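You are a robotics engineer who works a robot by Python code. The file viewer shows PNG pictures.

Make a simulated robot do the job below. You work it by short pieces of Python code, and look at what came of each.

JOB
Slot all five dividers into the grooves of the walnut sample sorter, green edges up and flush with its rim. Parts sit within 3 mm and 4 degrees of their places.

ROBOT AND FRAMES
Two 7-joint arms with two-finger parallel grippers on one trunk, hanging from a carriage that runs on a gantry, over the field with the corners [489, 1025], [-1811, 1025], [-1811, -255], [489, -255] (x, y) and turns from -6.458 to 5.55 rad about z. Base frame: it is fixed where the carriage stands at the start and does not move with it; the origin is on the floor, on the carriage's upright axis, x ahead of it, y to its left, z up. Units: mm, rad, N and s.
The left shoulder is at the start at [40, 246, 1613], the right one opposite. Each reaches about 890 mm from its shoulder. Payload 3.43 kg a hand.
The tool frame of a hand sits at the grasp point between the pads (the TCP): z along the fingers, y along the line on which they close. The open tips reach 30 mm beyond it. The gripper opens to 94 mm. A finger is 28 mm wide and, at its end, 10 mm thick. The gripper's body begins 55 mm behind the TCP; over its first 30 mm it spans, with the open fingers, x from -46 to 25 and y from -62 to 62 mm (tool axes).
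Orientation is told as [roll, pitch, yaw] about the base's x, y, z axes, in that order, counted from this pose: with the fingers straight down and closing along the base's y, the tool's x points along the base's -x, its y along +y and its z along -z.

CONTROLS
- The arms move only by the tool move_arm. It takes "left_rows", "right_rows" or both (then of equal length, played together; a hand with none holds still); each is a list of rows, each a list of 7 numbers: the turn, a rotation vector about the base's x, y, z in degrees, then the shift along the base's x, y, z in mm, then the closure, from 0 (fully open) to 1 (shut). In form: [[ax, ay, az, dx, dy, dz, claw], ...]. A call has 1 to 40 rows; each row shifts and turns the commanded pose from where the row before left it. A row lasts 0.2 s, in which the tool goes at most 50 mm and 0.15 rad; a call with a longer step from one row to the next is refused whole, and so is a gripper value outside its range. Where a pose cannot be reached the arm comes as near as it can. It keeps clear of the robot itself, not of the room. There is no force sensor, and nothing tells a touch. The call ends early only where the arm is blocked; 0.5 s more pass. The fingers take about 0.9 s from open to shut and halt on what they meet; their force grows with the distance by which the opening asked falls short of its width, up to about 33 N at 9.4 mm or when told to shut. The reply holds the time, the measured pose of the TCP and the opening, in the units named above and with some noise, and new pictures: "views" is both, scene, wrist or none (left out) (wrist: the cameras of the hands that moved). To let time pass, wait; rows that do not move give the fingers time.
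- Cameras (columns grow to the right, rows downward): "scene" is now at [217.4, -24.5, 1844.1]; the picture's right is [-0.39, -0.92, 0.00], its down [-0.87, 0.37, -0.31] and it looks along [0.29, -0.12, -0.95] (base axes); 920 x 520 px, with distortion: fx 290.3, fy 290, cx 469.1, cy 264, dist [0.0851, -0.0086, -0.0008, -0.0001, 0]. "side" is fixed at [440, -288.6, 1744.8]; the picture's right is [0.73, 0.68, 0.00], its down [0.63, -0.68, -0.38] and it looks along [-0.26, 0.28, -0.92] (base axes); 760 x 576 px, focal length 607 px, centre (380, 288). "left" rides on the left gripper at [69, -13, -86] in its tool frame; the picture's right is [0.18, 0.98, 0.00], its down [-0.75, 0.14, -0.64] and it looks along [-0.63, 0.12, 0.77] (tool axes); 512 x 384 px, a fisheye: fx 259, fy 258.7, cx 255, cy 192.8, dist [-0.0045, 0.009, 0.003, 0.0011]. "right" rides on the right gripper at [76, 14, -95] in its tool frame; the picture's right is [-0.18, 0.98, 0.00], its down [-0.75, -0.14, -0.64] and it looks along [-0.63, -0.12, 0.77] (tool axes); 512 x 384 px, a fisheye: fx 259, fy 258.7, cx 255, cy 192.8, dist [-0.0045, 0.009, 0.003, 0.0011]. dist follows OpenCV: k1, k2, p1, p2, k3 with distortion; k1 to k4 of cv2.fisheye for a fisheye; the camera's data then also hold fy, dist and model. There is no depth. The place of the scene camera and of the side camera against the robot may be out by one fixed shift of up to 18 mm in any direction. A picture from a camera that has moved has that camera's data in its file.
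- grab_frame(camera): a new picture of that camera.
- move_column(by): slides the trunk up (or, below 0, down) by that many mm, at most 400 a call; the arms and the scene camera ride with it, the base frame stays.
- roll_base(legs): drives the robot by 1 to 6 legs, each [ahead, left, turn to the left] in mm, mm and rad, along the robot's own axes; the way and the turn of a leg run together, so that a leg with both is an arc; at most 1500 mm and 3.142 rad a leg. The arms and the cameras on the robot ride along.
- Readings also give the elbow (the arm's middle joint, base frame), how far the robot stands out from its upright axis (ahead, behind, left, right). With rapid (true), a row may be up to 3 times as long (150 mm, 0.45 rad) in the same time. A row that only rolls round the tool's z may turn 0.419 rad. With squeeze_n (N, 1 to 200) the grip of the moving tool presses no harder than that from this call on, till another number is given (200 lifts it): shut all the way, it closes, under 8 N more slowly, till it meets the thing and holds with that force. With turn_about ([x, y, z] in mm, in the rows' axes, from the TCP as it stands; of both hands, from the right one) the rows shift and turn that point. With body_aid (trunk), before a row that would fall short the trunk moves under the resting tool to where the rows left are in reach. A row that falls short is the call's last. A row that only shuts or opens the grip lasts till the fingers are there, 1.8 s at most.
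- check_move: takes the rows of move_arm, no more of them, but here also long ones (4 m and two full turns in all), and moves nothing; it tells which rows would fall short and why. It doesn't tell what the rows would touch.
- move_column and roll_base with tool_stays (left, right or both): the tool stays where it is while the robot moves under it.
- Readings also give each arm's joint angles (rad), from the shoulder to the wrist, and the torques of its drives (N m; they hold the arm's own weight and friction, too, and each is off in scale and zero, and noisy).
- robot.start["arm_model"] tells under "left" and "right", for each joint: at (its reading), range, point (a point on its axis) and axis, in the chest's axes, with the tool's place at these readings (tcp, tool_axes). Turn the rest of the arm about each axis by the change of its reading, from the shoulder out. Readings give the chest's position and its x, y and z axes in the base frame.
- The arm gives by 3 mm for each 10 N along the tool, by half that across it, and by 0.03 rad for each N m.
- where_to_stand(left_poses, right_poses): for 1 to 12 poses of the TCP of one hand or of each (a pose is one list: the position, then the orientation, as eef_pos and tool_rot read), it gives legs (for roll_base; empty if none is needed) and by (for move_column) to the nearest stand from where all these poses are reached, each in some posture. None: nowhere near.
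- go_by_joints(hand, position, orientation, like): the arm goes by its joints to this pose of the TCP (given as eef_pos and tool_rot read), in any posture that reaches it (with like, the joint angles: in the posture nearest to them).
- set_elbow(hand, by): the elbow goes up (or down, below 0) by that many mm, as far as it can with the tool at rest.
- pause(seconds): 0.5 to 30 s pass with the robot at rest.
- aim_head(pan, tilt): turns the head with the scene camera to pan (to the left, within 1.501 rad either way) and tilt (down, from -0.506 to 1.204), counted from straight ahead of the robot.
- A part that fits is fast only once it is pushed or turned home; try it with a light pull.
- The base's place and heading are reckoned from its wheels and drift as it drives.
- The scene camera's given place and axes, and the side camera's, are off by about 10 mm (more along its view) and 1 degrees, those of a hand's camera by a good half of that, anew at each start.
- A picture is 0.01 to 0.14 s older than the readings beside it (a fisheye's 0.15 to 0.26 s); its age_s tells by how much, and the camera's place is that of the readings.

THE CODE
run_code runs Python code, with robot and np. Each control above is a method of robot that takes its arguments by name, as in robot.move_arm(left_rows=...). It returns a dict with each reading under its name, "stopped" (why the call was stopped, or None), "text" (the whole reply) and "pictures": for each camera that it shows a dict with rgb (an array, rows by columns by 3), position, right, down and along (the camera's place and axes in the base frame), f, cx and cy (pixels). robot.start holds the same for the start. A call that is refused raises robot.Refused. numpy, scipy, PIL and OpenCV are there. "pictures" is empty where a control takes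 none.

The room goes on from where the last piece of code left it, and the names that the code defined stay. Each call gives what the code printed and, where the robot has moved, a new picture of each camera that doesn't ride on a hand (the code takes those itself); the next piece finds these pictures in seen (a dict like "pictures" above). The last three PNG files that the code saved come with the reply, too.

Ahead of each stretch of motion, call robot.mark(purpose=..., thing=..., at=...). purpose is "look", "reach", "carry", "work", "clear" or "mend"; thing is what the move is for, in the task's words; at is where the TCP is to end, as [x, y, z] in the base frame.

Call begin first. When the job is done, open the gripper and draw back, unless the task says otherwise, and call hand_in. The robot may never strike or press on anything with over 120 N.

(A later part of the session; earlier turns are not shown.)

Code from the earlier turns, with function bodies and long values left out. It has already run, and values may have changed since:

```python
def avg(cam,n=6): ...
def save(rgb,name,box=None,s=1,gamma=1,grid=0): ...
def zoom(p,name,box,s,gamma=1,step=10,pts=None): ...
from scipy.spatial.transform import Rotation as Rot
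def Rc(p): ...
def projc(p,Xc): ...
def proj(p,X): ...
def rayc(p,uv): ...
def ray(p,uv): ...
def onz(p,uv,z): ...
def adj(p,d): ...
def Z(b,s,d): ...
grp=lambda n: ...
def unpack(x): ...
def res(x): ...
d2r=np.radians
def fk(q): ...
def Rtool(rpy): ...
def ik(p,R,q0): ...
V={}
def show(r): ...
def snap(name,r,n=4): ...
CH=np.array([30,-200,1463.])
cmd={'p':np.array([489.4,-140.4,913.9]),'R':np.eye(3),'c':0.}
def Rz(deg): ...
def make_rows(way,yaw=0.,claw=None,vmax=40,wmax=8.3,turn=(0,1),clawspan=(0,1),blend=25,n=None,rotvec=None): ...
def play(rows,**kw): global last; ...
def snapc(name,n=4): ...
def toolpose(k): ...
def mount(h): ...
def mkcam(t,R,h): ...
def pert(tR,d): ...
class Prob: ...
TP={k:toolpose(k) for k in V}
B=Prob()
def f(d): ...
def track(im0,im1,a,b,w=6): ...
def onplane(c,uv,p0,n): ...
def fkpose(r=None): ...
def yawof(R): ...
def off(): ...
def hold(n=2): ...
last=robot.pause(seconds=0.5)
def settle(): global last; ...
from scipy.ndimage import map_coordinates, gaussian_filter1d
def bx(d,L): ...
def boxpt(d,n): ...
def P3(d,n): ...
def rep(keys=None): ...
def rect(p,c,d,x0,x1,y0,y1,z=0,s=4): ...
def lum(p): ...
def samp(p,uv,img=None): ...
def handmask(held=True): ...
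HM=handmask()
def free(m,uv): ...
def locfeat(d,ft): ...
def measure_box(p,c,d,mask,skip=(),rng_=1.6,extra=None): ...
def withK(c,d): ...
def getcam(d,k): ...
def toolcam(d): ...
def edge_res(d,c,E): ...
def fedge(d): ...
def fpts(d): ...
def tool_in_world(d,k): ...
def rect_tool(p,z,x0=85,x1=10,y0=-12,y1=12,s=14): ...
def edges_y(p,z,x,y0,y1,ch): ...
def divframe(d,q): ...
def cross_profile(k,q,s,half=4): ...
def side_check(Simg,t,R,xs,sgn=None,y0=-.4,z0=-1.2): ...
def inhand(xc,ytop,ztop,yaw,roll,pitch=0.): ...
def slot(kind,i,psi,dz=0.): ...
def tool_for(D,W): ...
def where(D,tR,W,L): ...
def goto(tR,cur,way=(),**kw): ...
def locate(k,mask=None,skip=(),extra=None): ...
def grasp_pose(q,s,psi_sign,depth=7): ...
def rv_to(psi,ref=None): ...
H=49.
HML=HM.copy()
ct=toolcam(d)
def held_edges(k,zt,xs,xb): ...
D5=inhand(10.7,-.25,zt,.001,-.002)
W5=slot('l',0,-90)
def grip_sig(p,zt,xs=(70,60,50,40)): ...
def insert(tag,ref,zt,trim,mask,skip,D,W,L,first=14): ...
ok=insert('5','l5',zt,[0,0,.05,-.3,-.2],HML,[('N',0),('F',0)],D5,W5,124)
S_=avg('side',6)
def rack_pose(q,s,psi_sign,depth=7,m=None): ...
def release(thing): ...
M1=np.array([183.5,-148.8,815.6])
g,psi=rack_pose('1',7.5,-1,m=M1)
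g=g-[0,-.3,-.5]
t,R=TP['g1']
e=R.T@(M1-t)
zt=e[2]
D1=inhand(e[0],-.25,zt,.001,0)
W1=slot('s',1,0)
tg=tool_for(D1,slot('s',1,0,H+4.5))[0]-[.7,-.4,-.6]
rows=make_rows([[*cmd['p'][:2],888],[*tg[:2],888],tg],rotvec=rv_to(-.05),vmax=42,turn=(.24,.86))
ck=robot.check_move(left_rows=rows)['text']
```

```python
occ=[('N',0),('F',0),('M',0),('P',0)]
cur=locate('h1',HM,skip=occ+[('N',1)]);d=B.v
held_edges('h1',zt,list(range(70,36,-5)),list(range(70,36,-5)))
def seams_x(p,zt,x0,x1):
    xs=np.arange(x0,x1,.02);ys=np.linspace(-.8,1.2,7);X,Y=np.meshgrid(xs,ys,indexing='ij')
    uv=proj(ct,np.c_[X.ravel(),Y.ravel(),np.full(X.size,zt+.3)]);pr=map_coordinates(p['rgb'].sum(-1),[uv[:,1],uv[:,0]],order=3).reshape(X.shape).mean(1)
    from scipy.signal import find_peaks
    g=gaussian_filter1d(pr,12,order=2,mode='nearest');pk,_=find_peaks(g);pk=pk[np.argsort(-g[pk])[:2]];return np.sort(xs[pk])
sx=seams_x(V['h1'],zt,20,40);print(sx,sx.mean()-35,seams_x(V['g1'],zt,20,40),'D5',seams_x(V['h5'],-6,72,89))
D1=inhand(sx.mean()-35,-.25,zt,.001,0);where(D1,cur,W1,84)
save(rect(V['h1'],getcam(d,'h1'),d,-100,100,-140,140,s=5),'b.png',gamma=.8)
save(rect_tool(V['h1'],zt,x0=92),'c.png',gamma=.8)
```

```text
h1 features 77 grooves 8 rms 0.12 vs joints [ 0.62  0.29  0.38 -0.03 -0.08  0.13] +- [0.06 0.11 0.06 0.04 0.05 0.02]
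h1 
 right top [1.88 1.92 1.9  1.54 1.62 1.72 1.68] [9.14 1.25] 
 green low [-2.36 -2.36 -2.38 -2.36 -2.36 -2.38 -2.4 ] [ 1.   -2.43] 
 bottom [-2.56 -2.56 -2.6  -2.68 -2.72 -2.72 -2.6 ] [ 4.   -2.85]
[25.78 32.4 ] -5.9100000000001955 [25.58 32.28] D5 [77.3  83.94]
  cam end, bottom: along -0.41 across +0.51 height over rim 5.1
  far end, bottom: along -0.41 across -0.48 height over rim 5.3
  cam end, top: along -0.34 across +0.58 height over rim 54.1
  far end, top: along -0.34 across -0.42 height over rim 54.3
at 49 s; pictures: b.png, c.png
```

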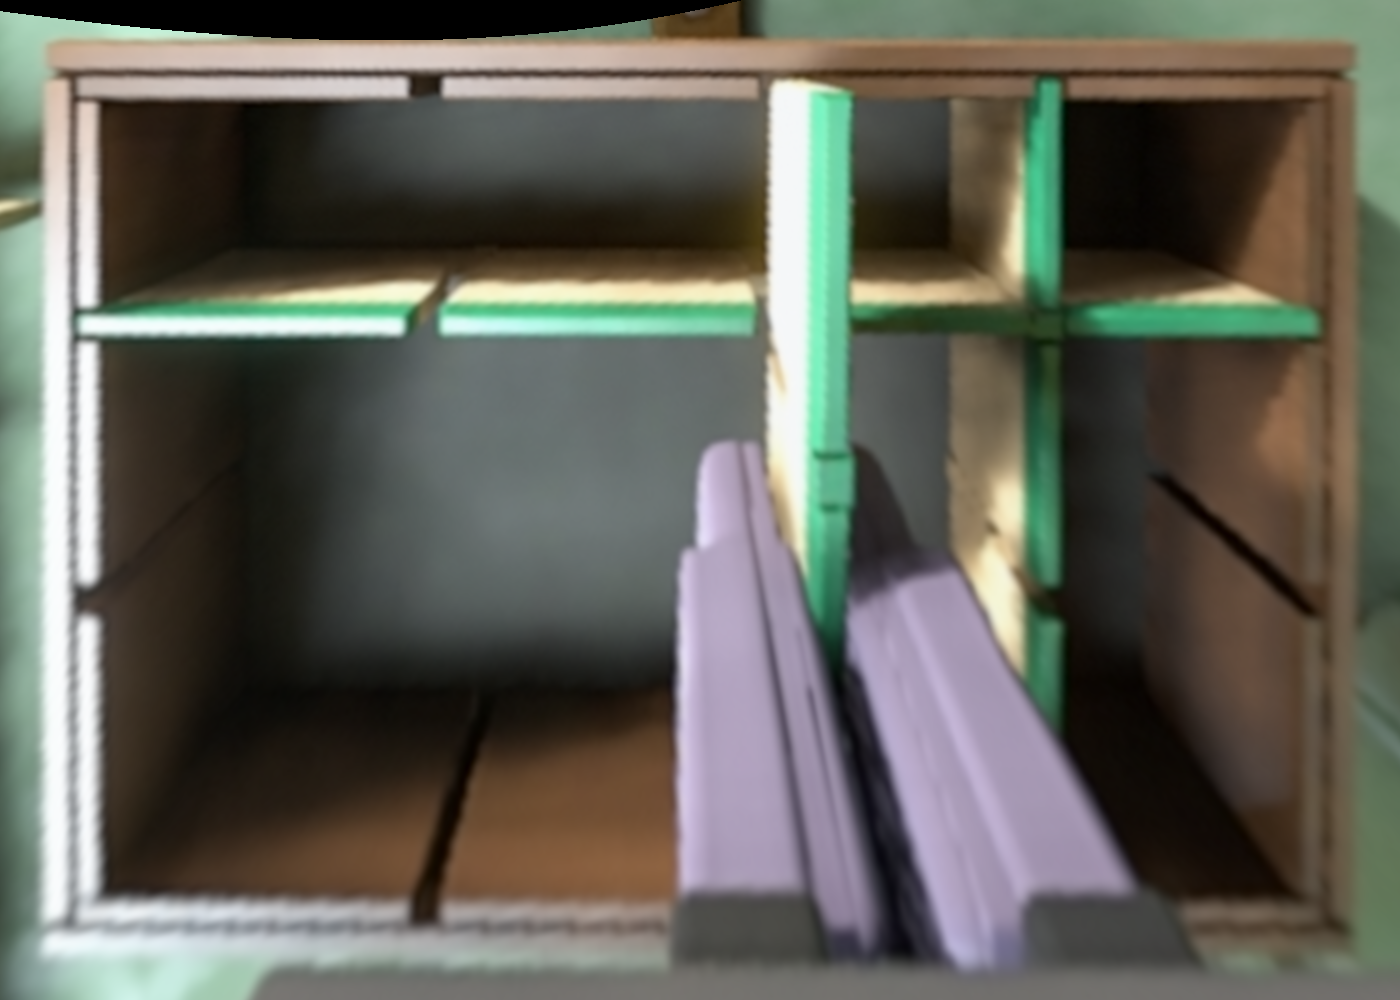

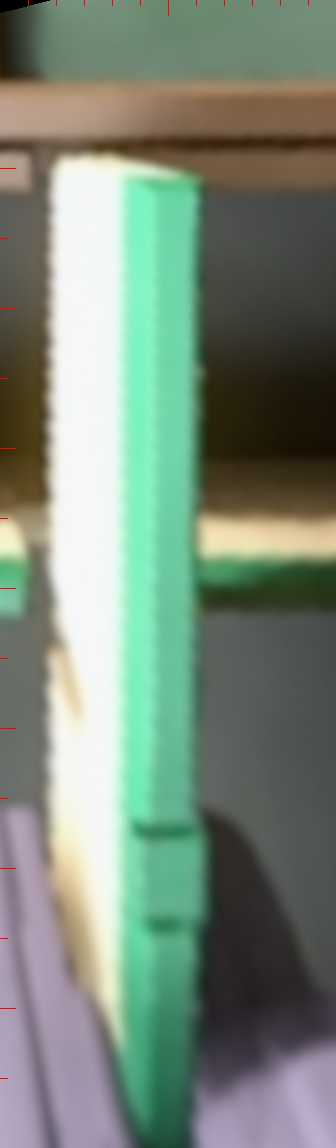

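```python
robot.mark(purpose='carry',thing='short divider with one notch down and one up, into its grooves',at=[288,165,809])
ok=insert('1','h1',zt,[0,0,.13,-.3,-.15],HM,occ+[('N',1),('F',1)],D1,W1,84,first=17)
save(V['s1' if ok else 'i1']['rgb'],'a.png',None,2.5,0.8)
S_=avg('side',6);zoom(S_,'b.png',(395,170,595,370),6,0.8)
```

```text
{'stopped': None, 'clock': 49.8, 'left_eef_pos': [288.1, 165.3, 844.6], 'left_tool_rot': [0.0, -0.001, 0.005], 'left_width': 8.6, 'left_joint angles': [-0.358, -0.154, 0.476, 1.759, -0.171, -1.368, -0.326], 'left_joint torques': [3.39, 1.2, 0.9, 9.98, -0.12, -0.01, 0.19], 'chest position': [29.4, -200.1, 1463.0]}
cmd [287.31 165.08 845.87] [0.   0.   0.08] fk [287.77 165.05 845.46] [-0.04 -0.08  0.22] read [ 0.   -0.06  0.29]
shift in grip [-0.02  0.    0.02  0.  ] z lag -0.4092890503278568
{'stopped': None, 'clock': 51.4, 'left_eef_pos': [287.9, 166.0, 808.6], 'left_tool_rot': [0.0, 0.001, 0.003], 'left_width': 8.6, 'left_joint angles': [-0.33, -0.126, 0.454, 1.623, -0.126, -1.271, -0.347], 'left_joint torques': [2.69, 2.8, 1.14, 6.79, 0.14, 0.38, 0.14], 'chest position': [29.3, -200.0, 1462.9]}
cmd [287.31 165.08 805.27] [0.   0.   0.08] fk [288.64 163.95 808.08] [-0.12  0.01  0.08] read [0.   0.06 0.17]
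s1 features 59 grooves 4 rms 0.47 vs joints [-0.11  1.13 -0.29  0.   -0.07  0.01] +- [0.04 0.1  0.05 0.04 0.05 0.03]
  cam end, bottom: along -0.59 across +0.12 height over rim -50.1
  far end, bottom: along -0.59 across +0.21 height over rim -49.9
  cam end, top: along -0.54 across +0.23 height over rim -1.1
  far end, top: along -0.54 across +0.31 height over rim -0.9
shift in grip [-0.06 -0.04 -0.04 -0.04]
at 52 s; pictures: scene, side, a.png, b.png
```

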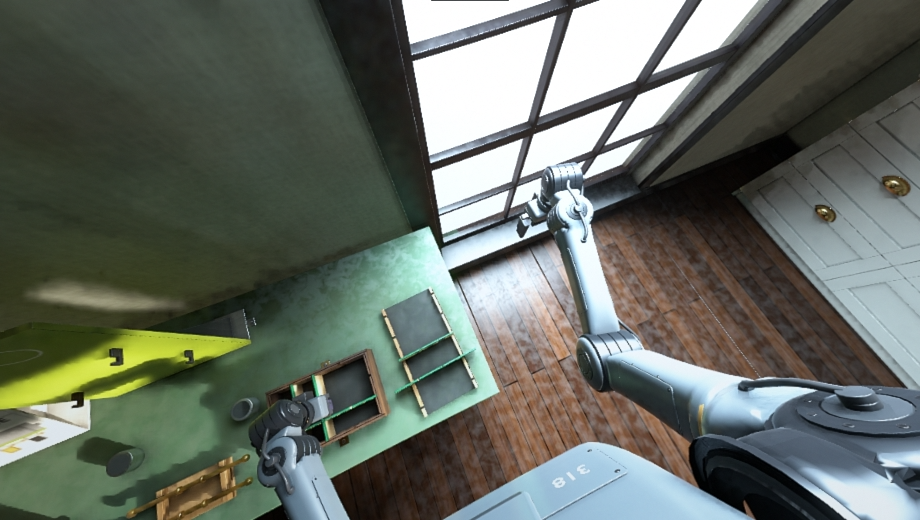

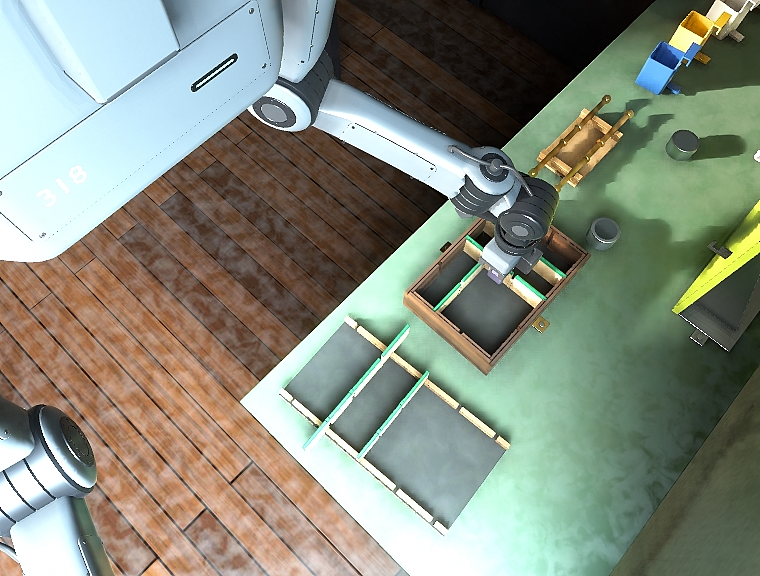

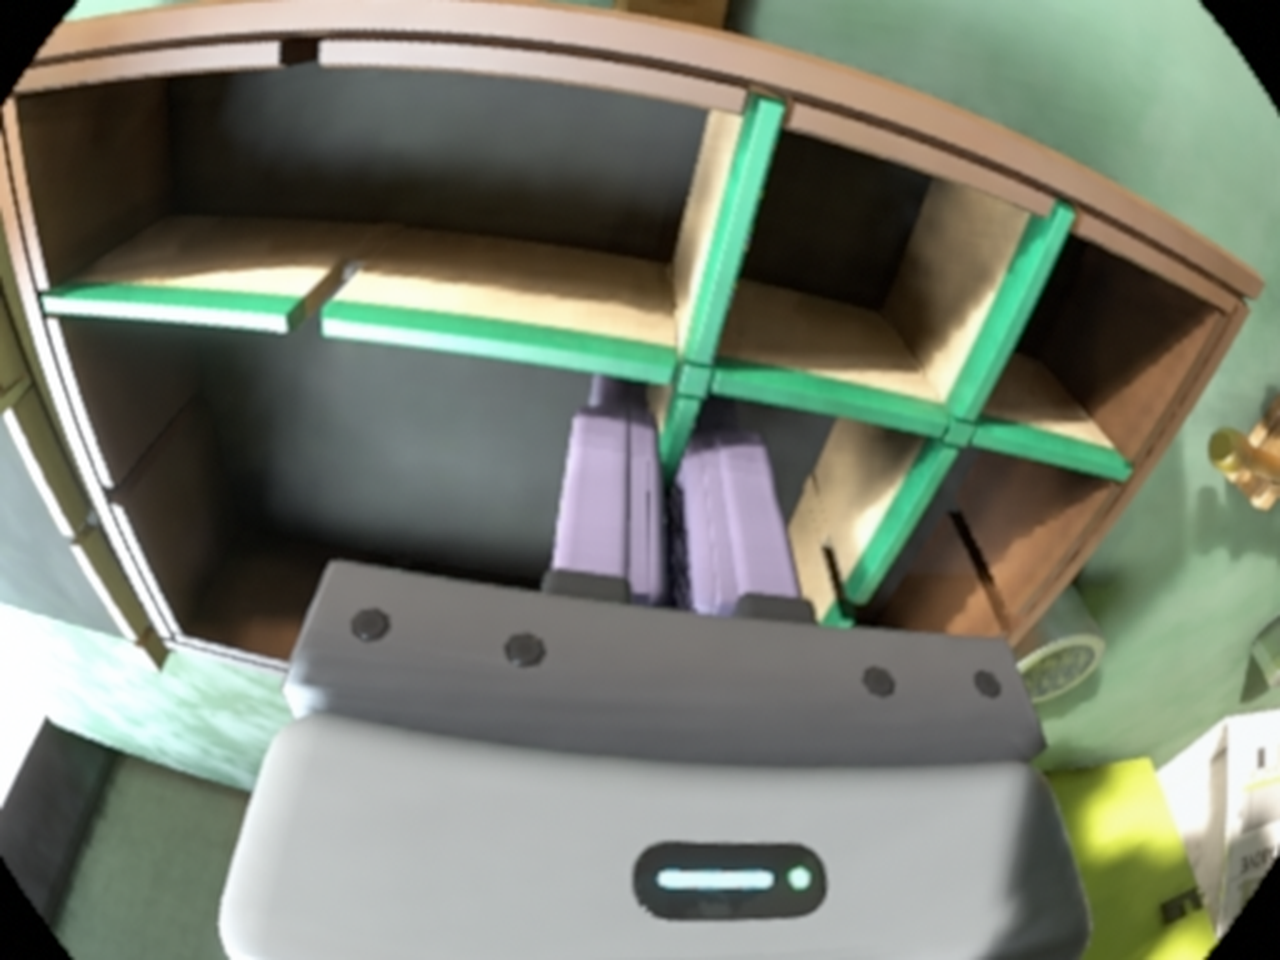

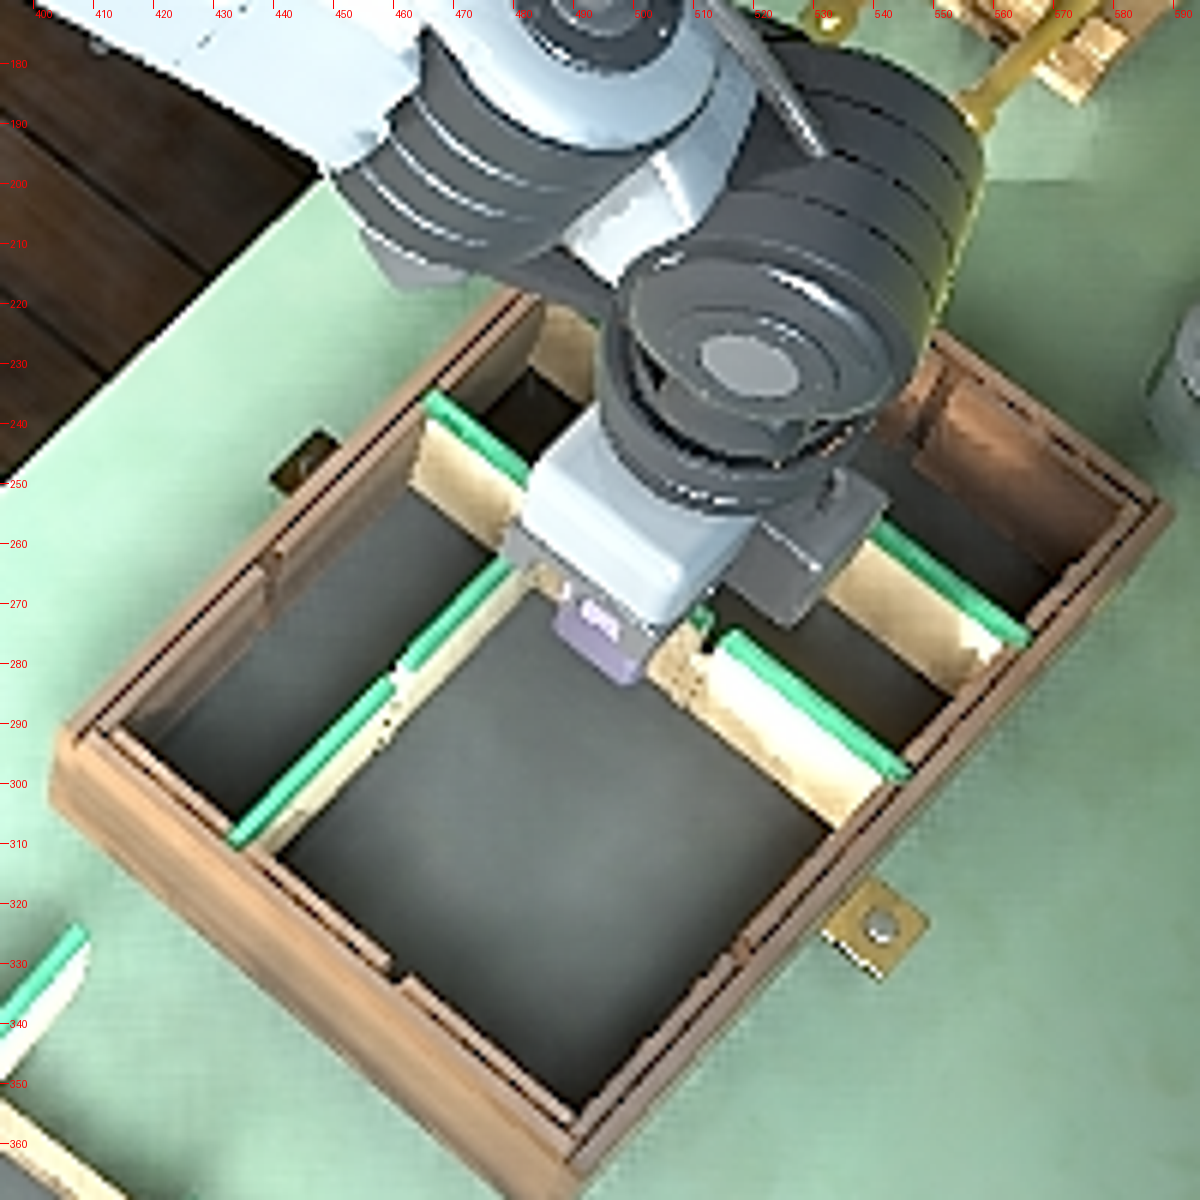

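```python
M2=np.array([253.8,-144.2,815.4])
g,psi=rack_pose('2',11,-1,m=M2);g=g-[.6,-1.2,-.6]
release('short divider with one notch down and one up')
rows=make_rows([[*cmd['p'][:2],880],[*g[:2],880],g],rotvec=rv_to(psi),vmax=42,wmax=8.5,turn=(.15,.84))+[[0,0,0,0,0,0,1.]]
ck=robot.check_move(left_rows=rows)['text'];print(len(rows),g,psi,ck);print(np.array(rows).round(1)[:,2:6].T)
# fingers must be above the rim whenever the hand turns
A=np.array(rows);z=cmd['p'][2]+np.cumsum(A[:,5]);yw=np.cumsum(A[:,2]);print(np.c_[z,yw].round(0).T)
```

```text
{'stopped': None, 'clock': 53.0, 'left_eef_pos': [288.0, 165.8, 807.8], 'left_tool_rot': [0.0, 0.001, 0.003], 'left_width': 31.5, 'left_joint angles': [-0.332, -0.126, 0.457, 1.625, -0.127, -1.271, -0.349], 'left_joint torques': [3.09, 1.79, 0.96, 9.91, -0.13, -0.13, 0.15], 'chest position': [29.4, -200.1, 1462.6]}
cmd [287.31 165.08 808.47] [0.   0.   0.08] fk [287.39 165.35 808.34] [-0.03  0.04  0.06] read [0.   0.06 0.17]
18 [ 252.51 -132.02  809.  ] -86.42 every row is in reach
[[ -0.   -0.   -0.6  -5.7  -8.4  -8.4  -8.4  -8.4  -8.4  -8.4  -8.4  -8.4  -8.3  -4.6  -0.2  -0.   -0.    0. ]
 [  0.    0.    0.   -1.2  -3.6  -3.6  -3.6  -3.6  -3.6  -3.6  -3.6  -3.6  -3.6  -1.2   0.    0.    0.    0. ]
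 [  0.    0.    0.   -9.9 -30.3 -30.9 -30.9 -30.9 -30.9 -30.9 -30.9 -30.9 -30.4 -10.4   0.    0.    0.    0. ]
 [  4.6  13.7  22.9  27.    3.4   0.    0.    0.    0.    0.    0.    0.   -3.2 -26.7 -22.9 -13.7  -4.6   0. ]]
[[813. 827. 850. 877. 880. 880. 880. 880. 880. 880. 880. 880. 877. 850. 827. 814. 809. 809.]
 [ -0.  -0.  -1.  -6. -15. -23. -31. -40. -48. -57. -65. -73. -82. -86. -87. -87. -87. -87.]]
at 53 s; pictures: scene, side
```

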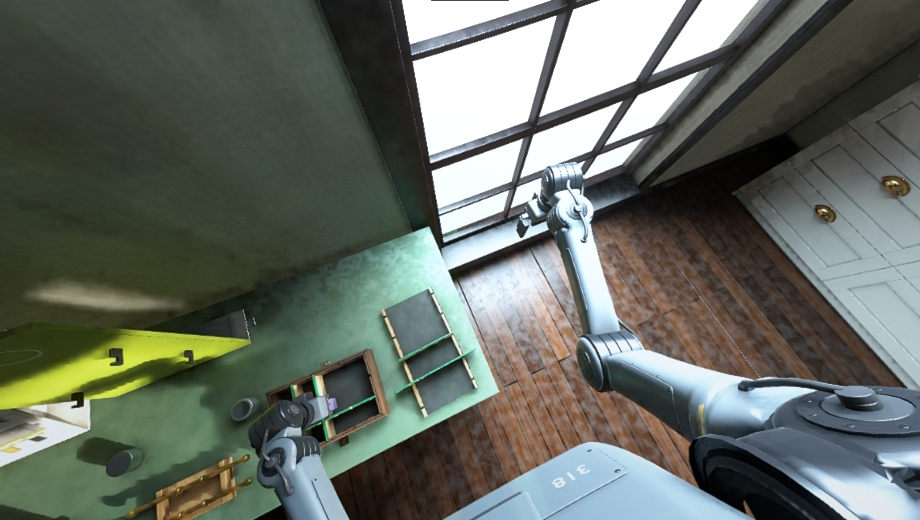

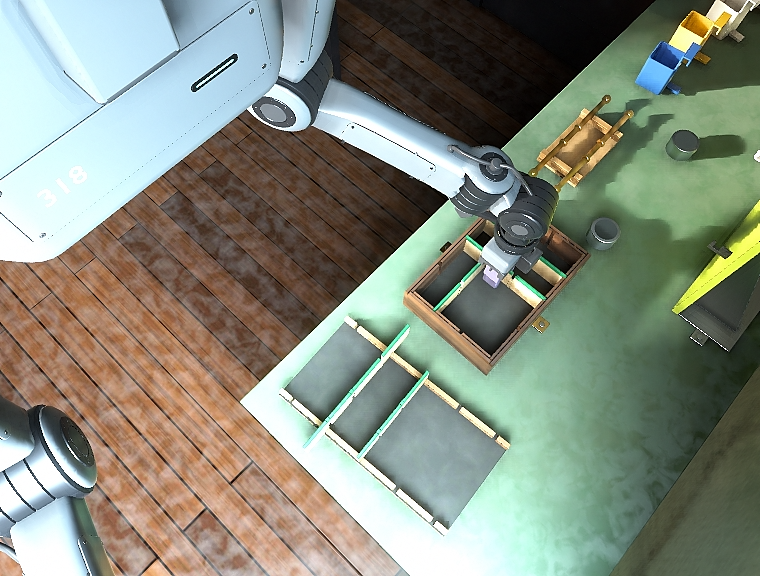

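```python
robot.mark(purpose='reach',thing='long divider with two notches down',at=g.tolist())
play(rows);settle();p=snapc('g2',6);save(p['rgb'],'a.png',None,2.5,0.9)
TP['g2']=toolpose('g2');t,R=TP['g2'];e=R.T@(M2-t);print(e);zt=e[2]
save(rect_tool(V['g2'],zt,x0=92),'c.png',gamma=.8)
D2=inhand(e[0],-.25,zt,.001,0);W2=slot('l',1,90)
tg=tool_for(D2,slot('l',1,90,H+5.5))[0]-[.7,-.4,-.4]
def carry_rows(tg,yaw,zc=888,wmax=8.5,lift=(8,18,22,18),drop=None):
    """straight lift, then travel with the turn spread over it, easing down at the end"""
    p0=cmd['p'].copy();n=int(np.ceil(abs(yaw)/wmax))+1
    w=np.ones(n);w[0]=w[-1]=.5;w*=yaw/w.sum()
    t=np.linspace(0,1,n+1);s=t*t*(3-2*t)*.5+t*.5
    rows=[[0,0,0,0,0,float(z),1.] for z in lift]
    z1=p0[2]+sum(lift);zs=np.interp(np.arange(n+1),[0,1,2,n-2,n-1,n],[z1,z1+(zc-z1)*.7,zc,zc,zc-3,zc-11])
    for i in range(n): rows.append([0,0,float(w[i]),*map(float,(tg[:2]-p0[:2])*(s[i+1]-s[i])),float(zs[i+1]-zs[i]),1.])
    rest=tg[2]-zs[-1];rows+=[[0,0,0,0,0,float(rest*.7),1.],[0,0,0,0,0,float(rest*.3),1.]]
    return rows
rows=carry_rows(tg,90-.05-psi)
ck=robot.check_move(left_rows=rows)['text'];print(len(rows),tg,ck);print(np.array(rows).round(1)[:,2:6].T)
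```

```text
{'stopped': None, 'clock': 57.7, 'left_eef_pos': [251.3, -133.6, 809.7], 'left_tool_rot': [-0.001, 0.003, -1.505], 'left_width': 8.7, 'left_joint angles': [-0.161, 0.295, -0.806, 1.602, -0.276, -1.269, -0.398], 'left_joint torques': [3.87, -2.26, 1.21, 9.58, -0.09, -0.04, 0.09], 'chest position': [29.4, -200.1, 1462.6]}
cmd [ 252.51 -132.02  809.  ] [  0.     0.   -86.42] fk [ 252.7  -132.42  808.15] [ -0.     0.2  -86.26] read [ -0.06   0.17 -86.23]
[-11.31   1.1   -7.34]
28 [312.91 138.71 863.69] every row is in reach
[[ 0.   0.   0.   0.   4.2  8.4  8.4  8.4  8.4  8.4  8.4  8.4  8.4  8.4  8.4  8.4  8.4  8.4  8.4  8.4  8.4  8.4  8.4  8.4  8.4  4.2  0.   0. ]
 [ 0.   0.   0.   0.   1.6  1.9  2.2  2.5  2.7  2.9  3.1  3.2  3.3  3.4  3.4  3.4  3.4  3.3  3.2  3.1  2.9  2.7  2.5  2.2  1.9  1.6  0.   0. ]
 [ 0.   0.   0.   0.   7.   8.5  9.9 11.1 12.2 13.1 13.8 14.4 14.9 15.2 15.4 15.4 15.2 14.9 14.4 13.8 13.1 12.2 11.1  9.9  8.5  7.   0.   0. ]
 [ 8.  18.  22.  18.   9.1  3.9  0.   0.   0.   0.   0.   0.   0.   0.   0.   0.   0.   0.   0.   0.   0.   0.   0.   0.  -3.  -8.  -9.3 -4. ]]
at 58 s; pictures: scene, side, a.png, c.png
```

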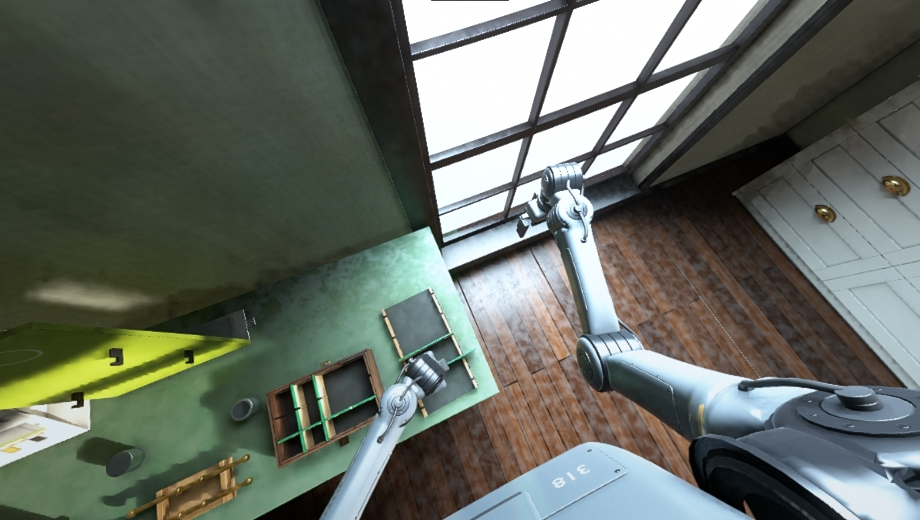

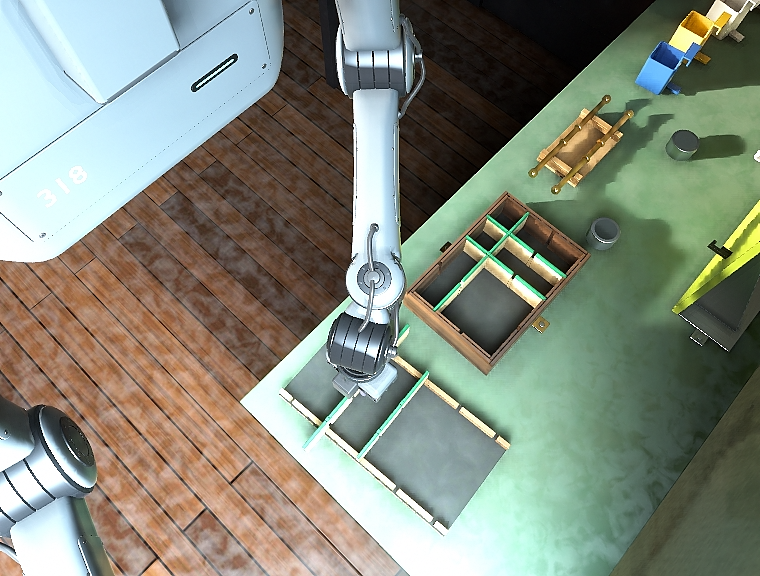

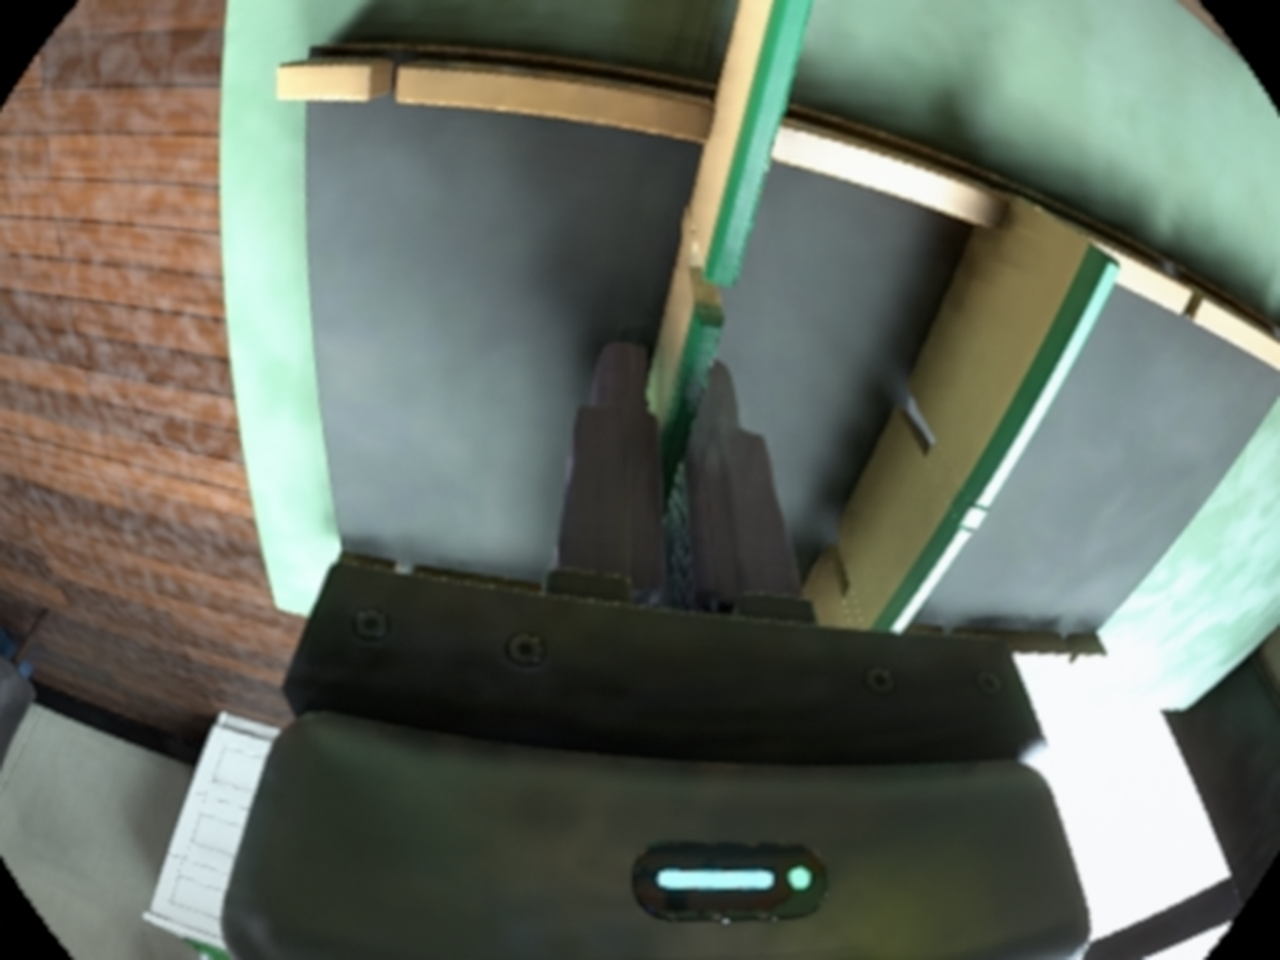

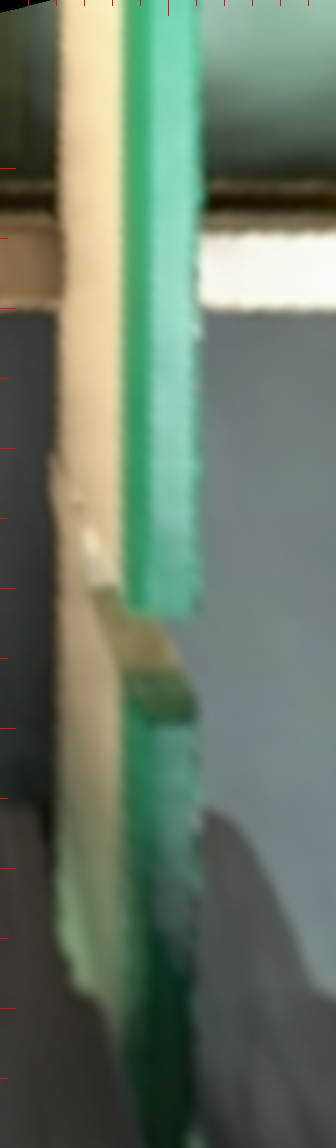

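```python
CH[2]=1462.6
tg=tg+[0,.6,0];rows=carry_rows(tg,90-.05-psi)
robot.mark(purpose='carry',thing='long divider with two notches down',at=[float(tg[0]),float(tg[1]),809])
play(rows);settle();p=snapc('h2',6);save(p['rgb'],'a.png',None,2.5,0.8)
S_h2=avg('side',6);zoom(S_h2,'b.png',(395,170,595,370),6,0.8)
occ=[('N',0),('F',0),('M',0),('P',0),('N',1),('F',1)]
cur=locate('h2',HML,skip=occ);d=B.v
held_edges('h2',zt,[85,80,75,70,65,60,55,34,30],[85,80,75,70,65,60,55,30,25])
D2=inhand(-10.7,-.25,zt,.001,0);where(D2,cur,W2,124)
save(np.hstack([rect_tool(V['g2'],zt,x0=92),rect_tool(V['h2'],zt,x0=92)]),'c.png',gamma=.8)
```

```text
{'stopped': None, 'clock': 64.2, 'left_eef_pos': [314.1, 138.9, 862.8], 'left_tool_rot': [0.001, -0.003, 1.569], 'left_width': 8.7, 'left_joint angles': [-0.286, -0.185, 0.283, 1.766, 0.621, -1.41, 0.63], 'left_joint torques': [4.57, -0.1, 0.03, 9.65, -0.13, 0.1, 0.12], 'chest position': [29.4, -200.1, 1462.6]}
cmd [312.91 139.31 863.69] [ 0.    0.   89.95] fk [313.55 137.51 862.64] [ 0.1  -0.12 89.92] read [ 0.06 -0.17 89.9 ]
h2 features 49 grooves 4 rms 0.15 vs joints [-0.29  0.95 -0.05  0.09  0.02  0.04] +- [0.1  0.1  0.1  0.05 0.07 0.04]
h2 
 right top [2.3  2.28 2.28 2.26 2.16 2.24 2.24 2.32 2.14] [1.19 2.17] 
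 green low [-2.42 -2.44 -2.44 -2.46 -2.5  -2.5  -2.5  -2.52 -2.54] [ 2.01 -2.6 ] 
 bottom [-1.74 -1.74 -1.74 -1.68 -1.68 -1.68 -1.68 -1.76 -1.82] [ 1.11 -1.79]
  cam end, bottom: along +0.31 across +0.63 height over rim 4.4
  far end, bottom: along +0.31 across +0.23 height over rim 5.3
  cam end, top: along +0.49 across +0.53 height over rim 53.4
  far end, top: along +0.49 across +0.12 height over rim 54.3
at 65 s; pictures: scene, side, a.png, b.png, c.png
```

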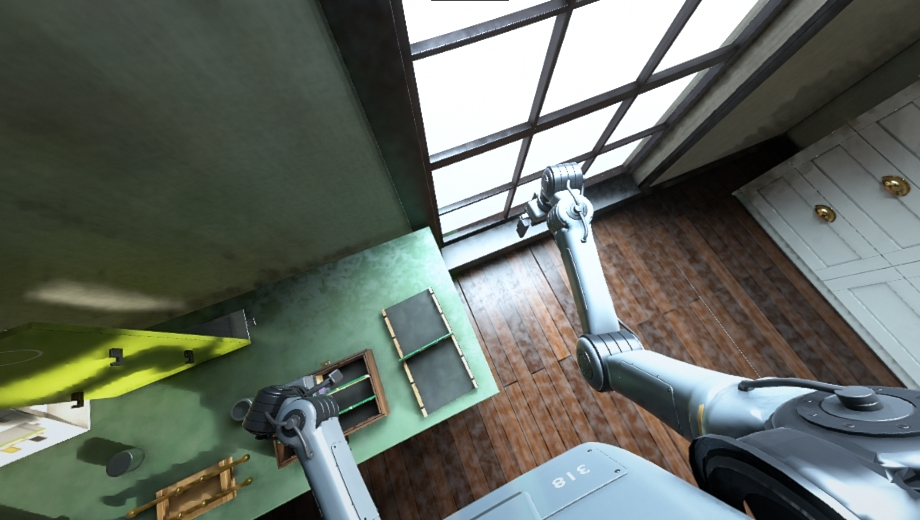

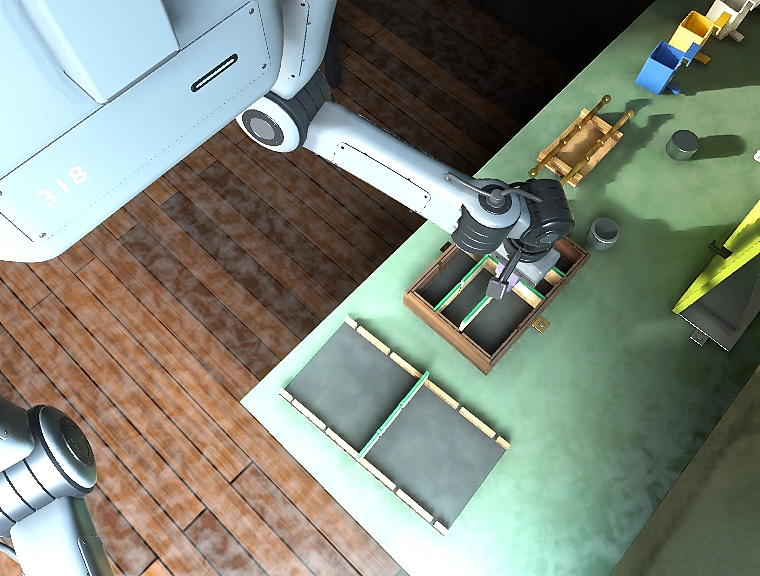

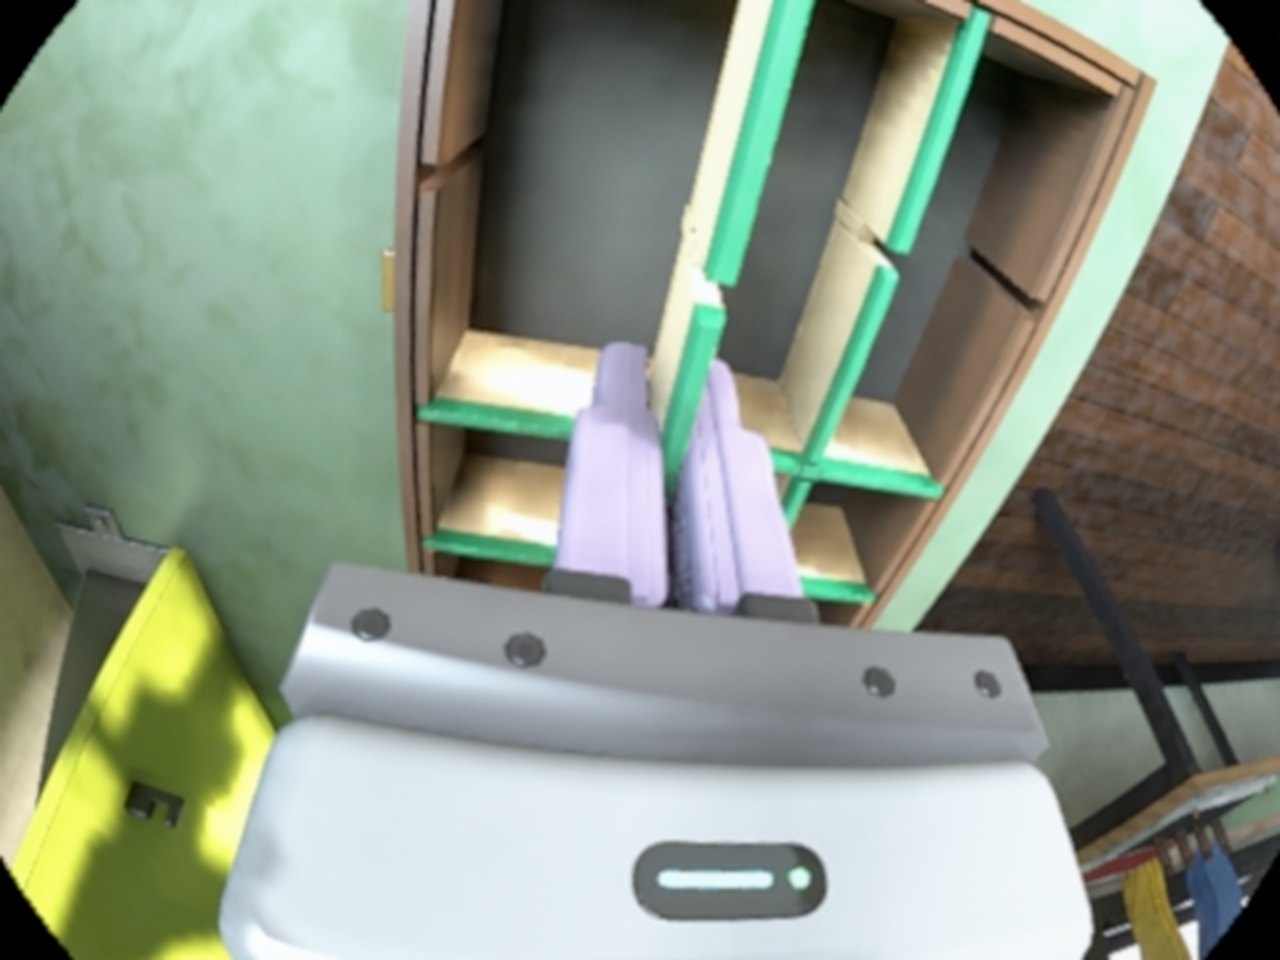

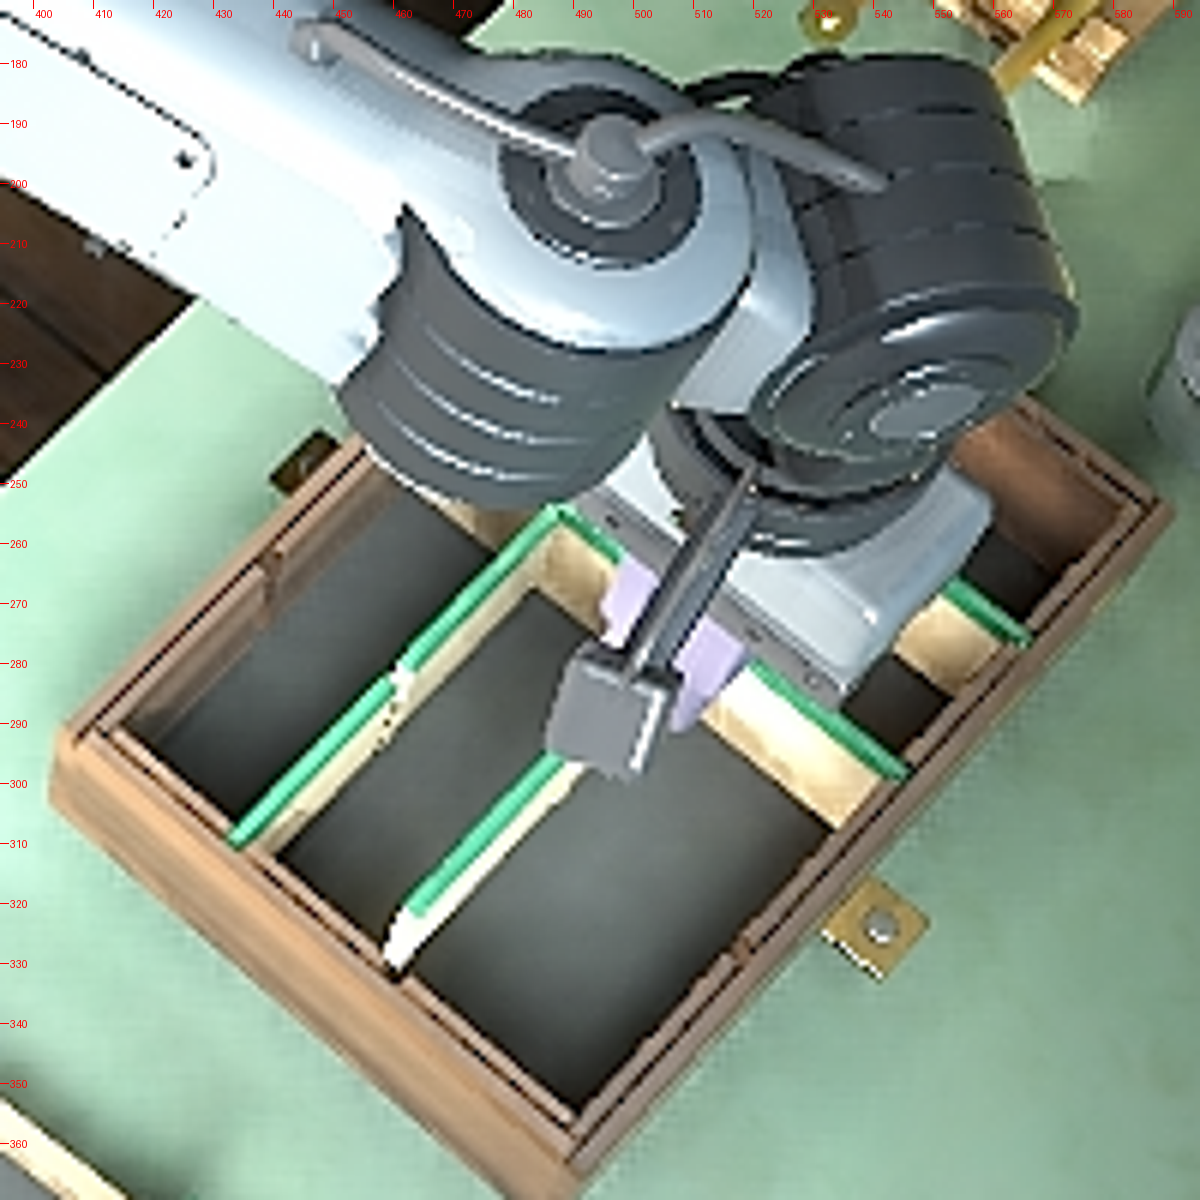

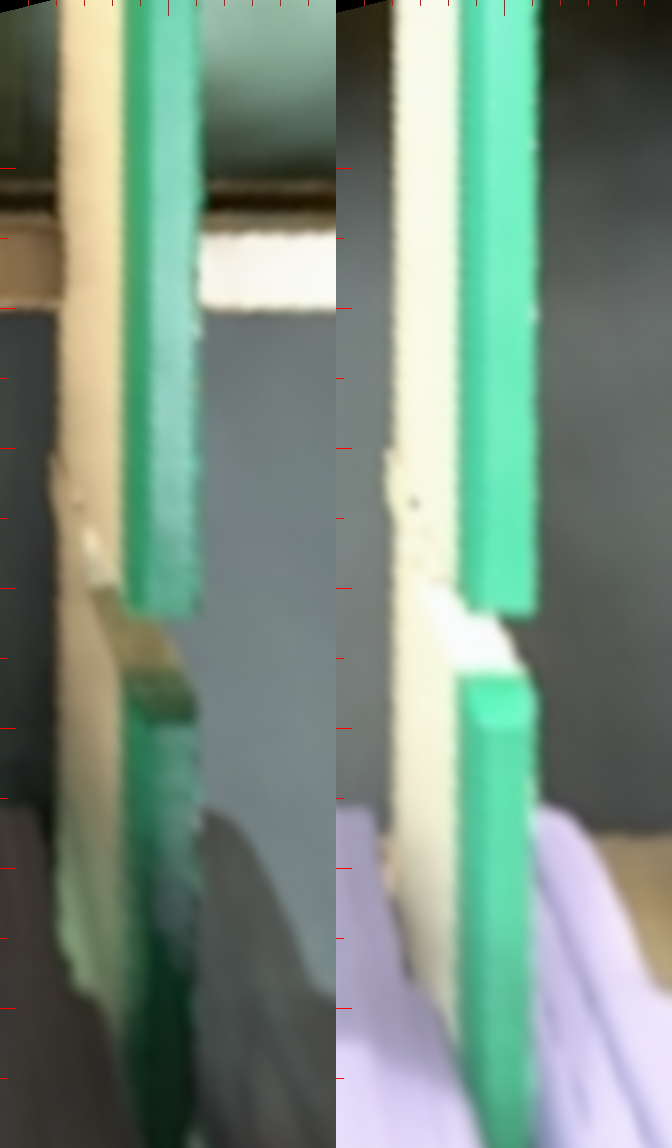

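```python
D2=inhand(-10.7,-.25,zt,.0012,.018);where(D2,cur,W2,124)
tR=tool_for(D2,slot('l',1,90,H+2.6));tR=(tR[0]+[.2,0,0],tR[1])
rv=Rot.from_matrix(tR[1]@cur[1].T).as_rotvec(degrees=True);dp=tR[0]-cur[0];print(rv,dp)
rv[2]*=.5
play([list(map(float,[*(rv/2),*(dp/2),1.]))]*2);settle();p=snapc('l2',6);cur=locate('l2',HML,skip=occ);where(D2,cur,W2,124)
S_=avg('side',6);zoom(S_,'b.png',(435,270,515,350),12,0.8)
side_check(S_,*cur,[65,75,85,95,105],y0=-.2,z0=zt)
```

```text
cam end, bottom: along +0.30 across +1.54 height over rim 4.4
  far end, bottom: along +0.31 across +1.08 height over rim 5.3
  cam end, top: along +0.49 across +0.55 height over rim 53.4
  far end, top: along +0.49 across +0.10 height over rim 54.3
[-0.21 -1.15  0.1 ] [ 0.69  0.46 -2.2 ]
{'stopped': None, 'clock': 65.9, 'left_eef_pos': [314.8, 139.1, 861.9], 'left_tool_rot': [-0.019, 0.004, 1.569], 'left_width': 8.7, 'left_joint angles': [-0.312, -0.19, 0.332, 1.784, 0.356, -1.398, 0.841], 'left_joint torques': [4.51, 0.15, -0.02, 9.65, -0.07, -0.03, 0.14], 'chest position': [29.5, -200.1, 1463.4]}
cmd [313.6  139.77 861.49] [-1.15  0.21 90.  ] fk [315.44 139.09 861.32] [-1.17  0.15 89.83] read [-1.09  0.23 89.9 ]
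l2 features 49 grooves 4 rms 0.28 vs joints [-0.21  0.56  0.61  0.07  0.04  0.04] +- [0.1  0.1  0.1  0.05 0.07 0.04]
  cam end, bottom: along -0.27 across -0.32 height over rim 3.8
  far end, bottom: along -0.26 across -0.72 height over rim 3.0
  cam end, top: along -0.42 across -0.40 height over rim 52.8
  far end, top: along -0.42 across -0.80 height over rim 52.0
[[ 65.     0.76  17.95  59.65]
 [ 75.    -0.28  17.95  57.2 ]
 [ 85.     0.04  17.95  56.45]
 [ 95.    -0.49  17.9   60.65]
 [105.    -0.22  16.6   57.1 ]]
at 66 s; pictures: scene, side, b.png
```

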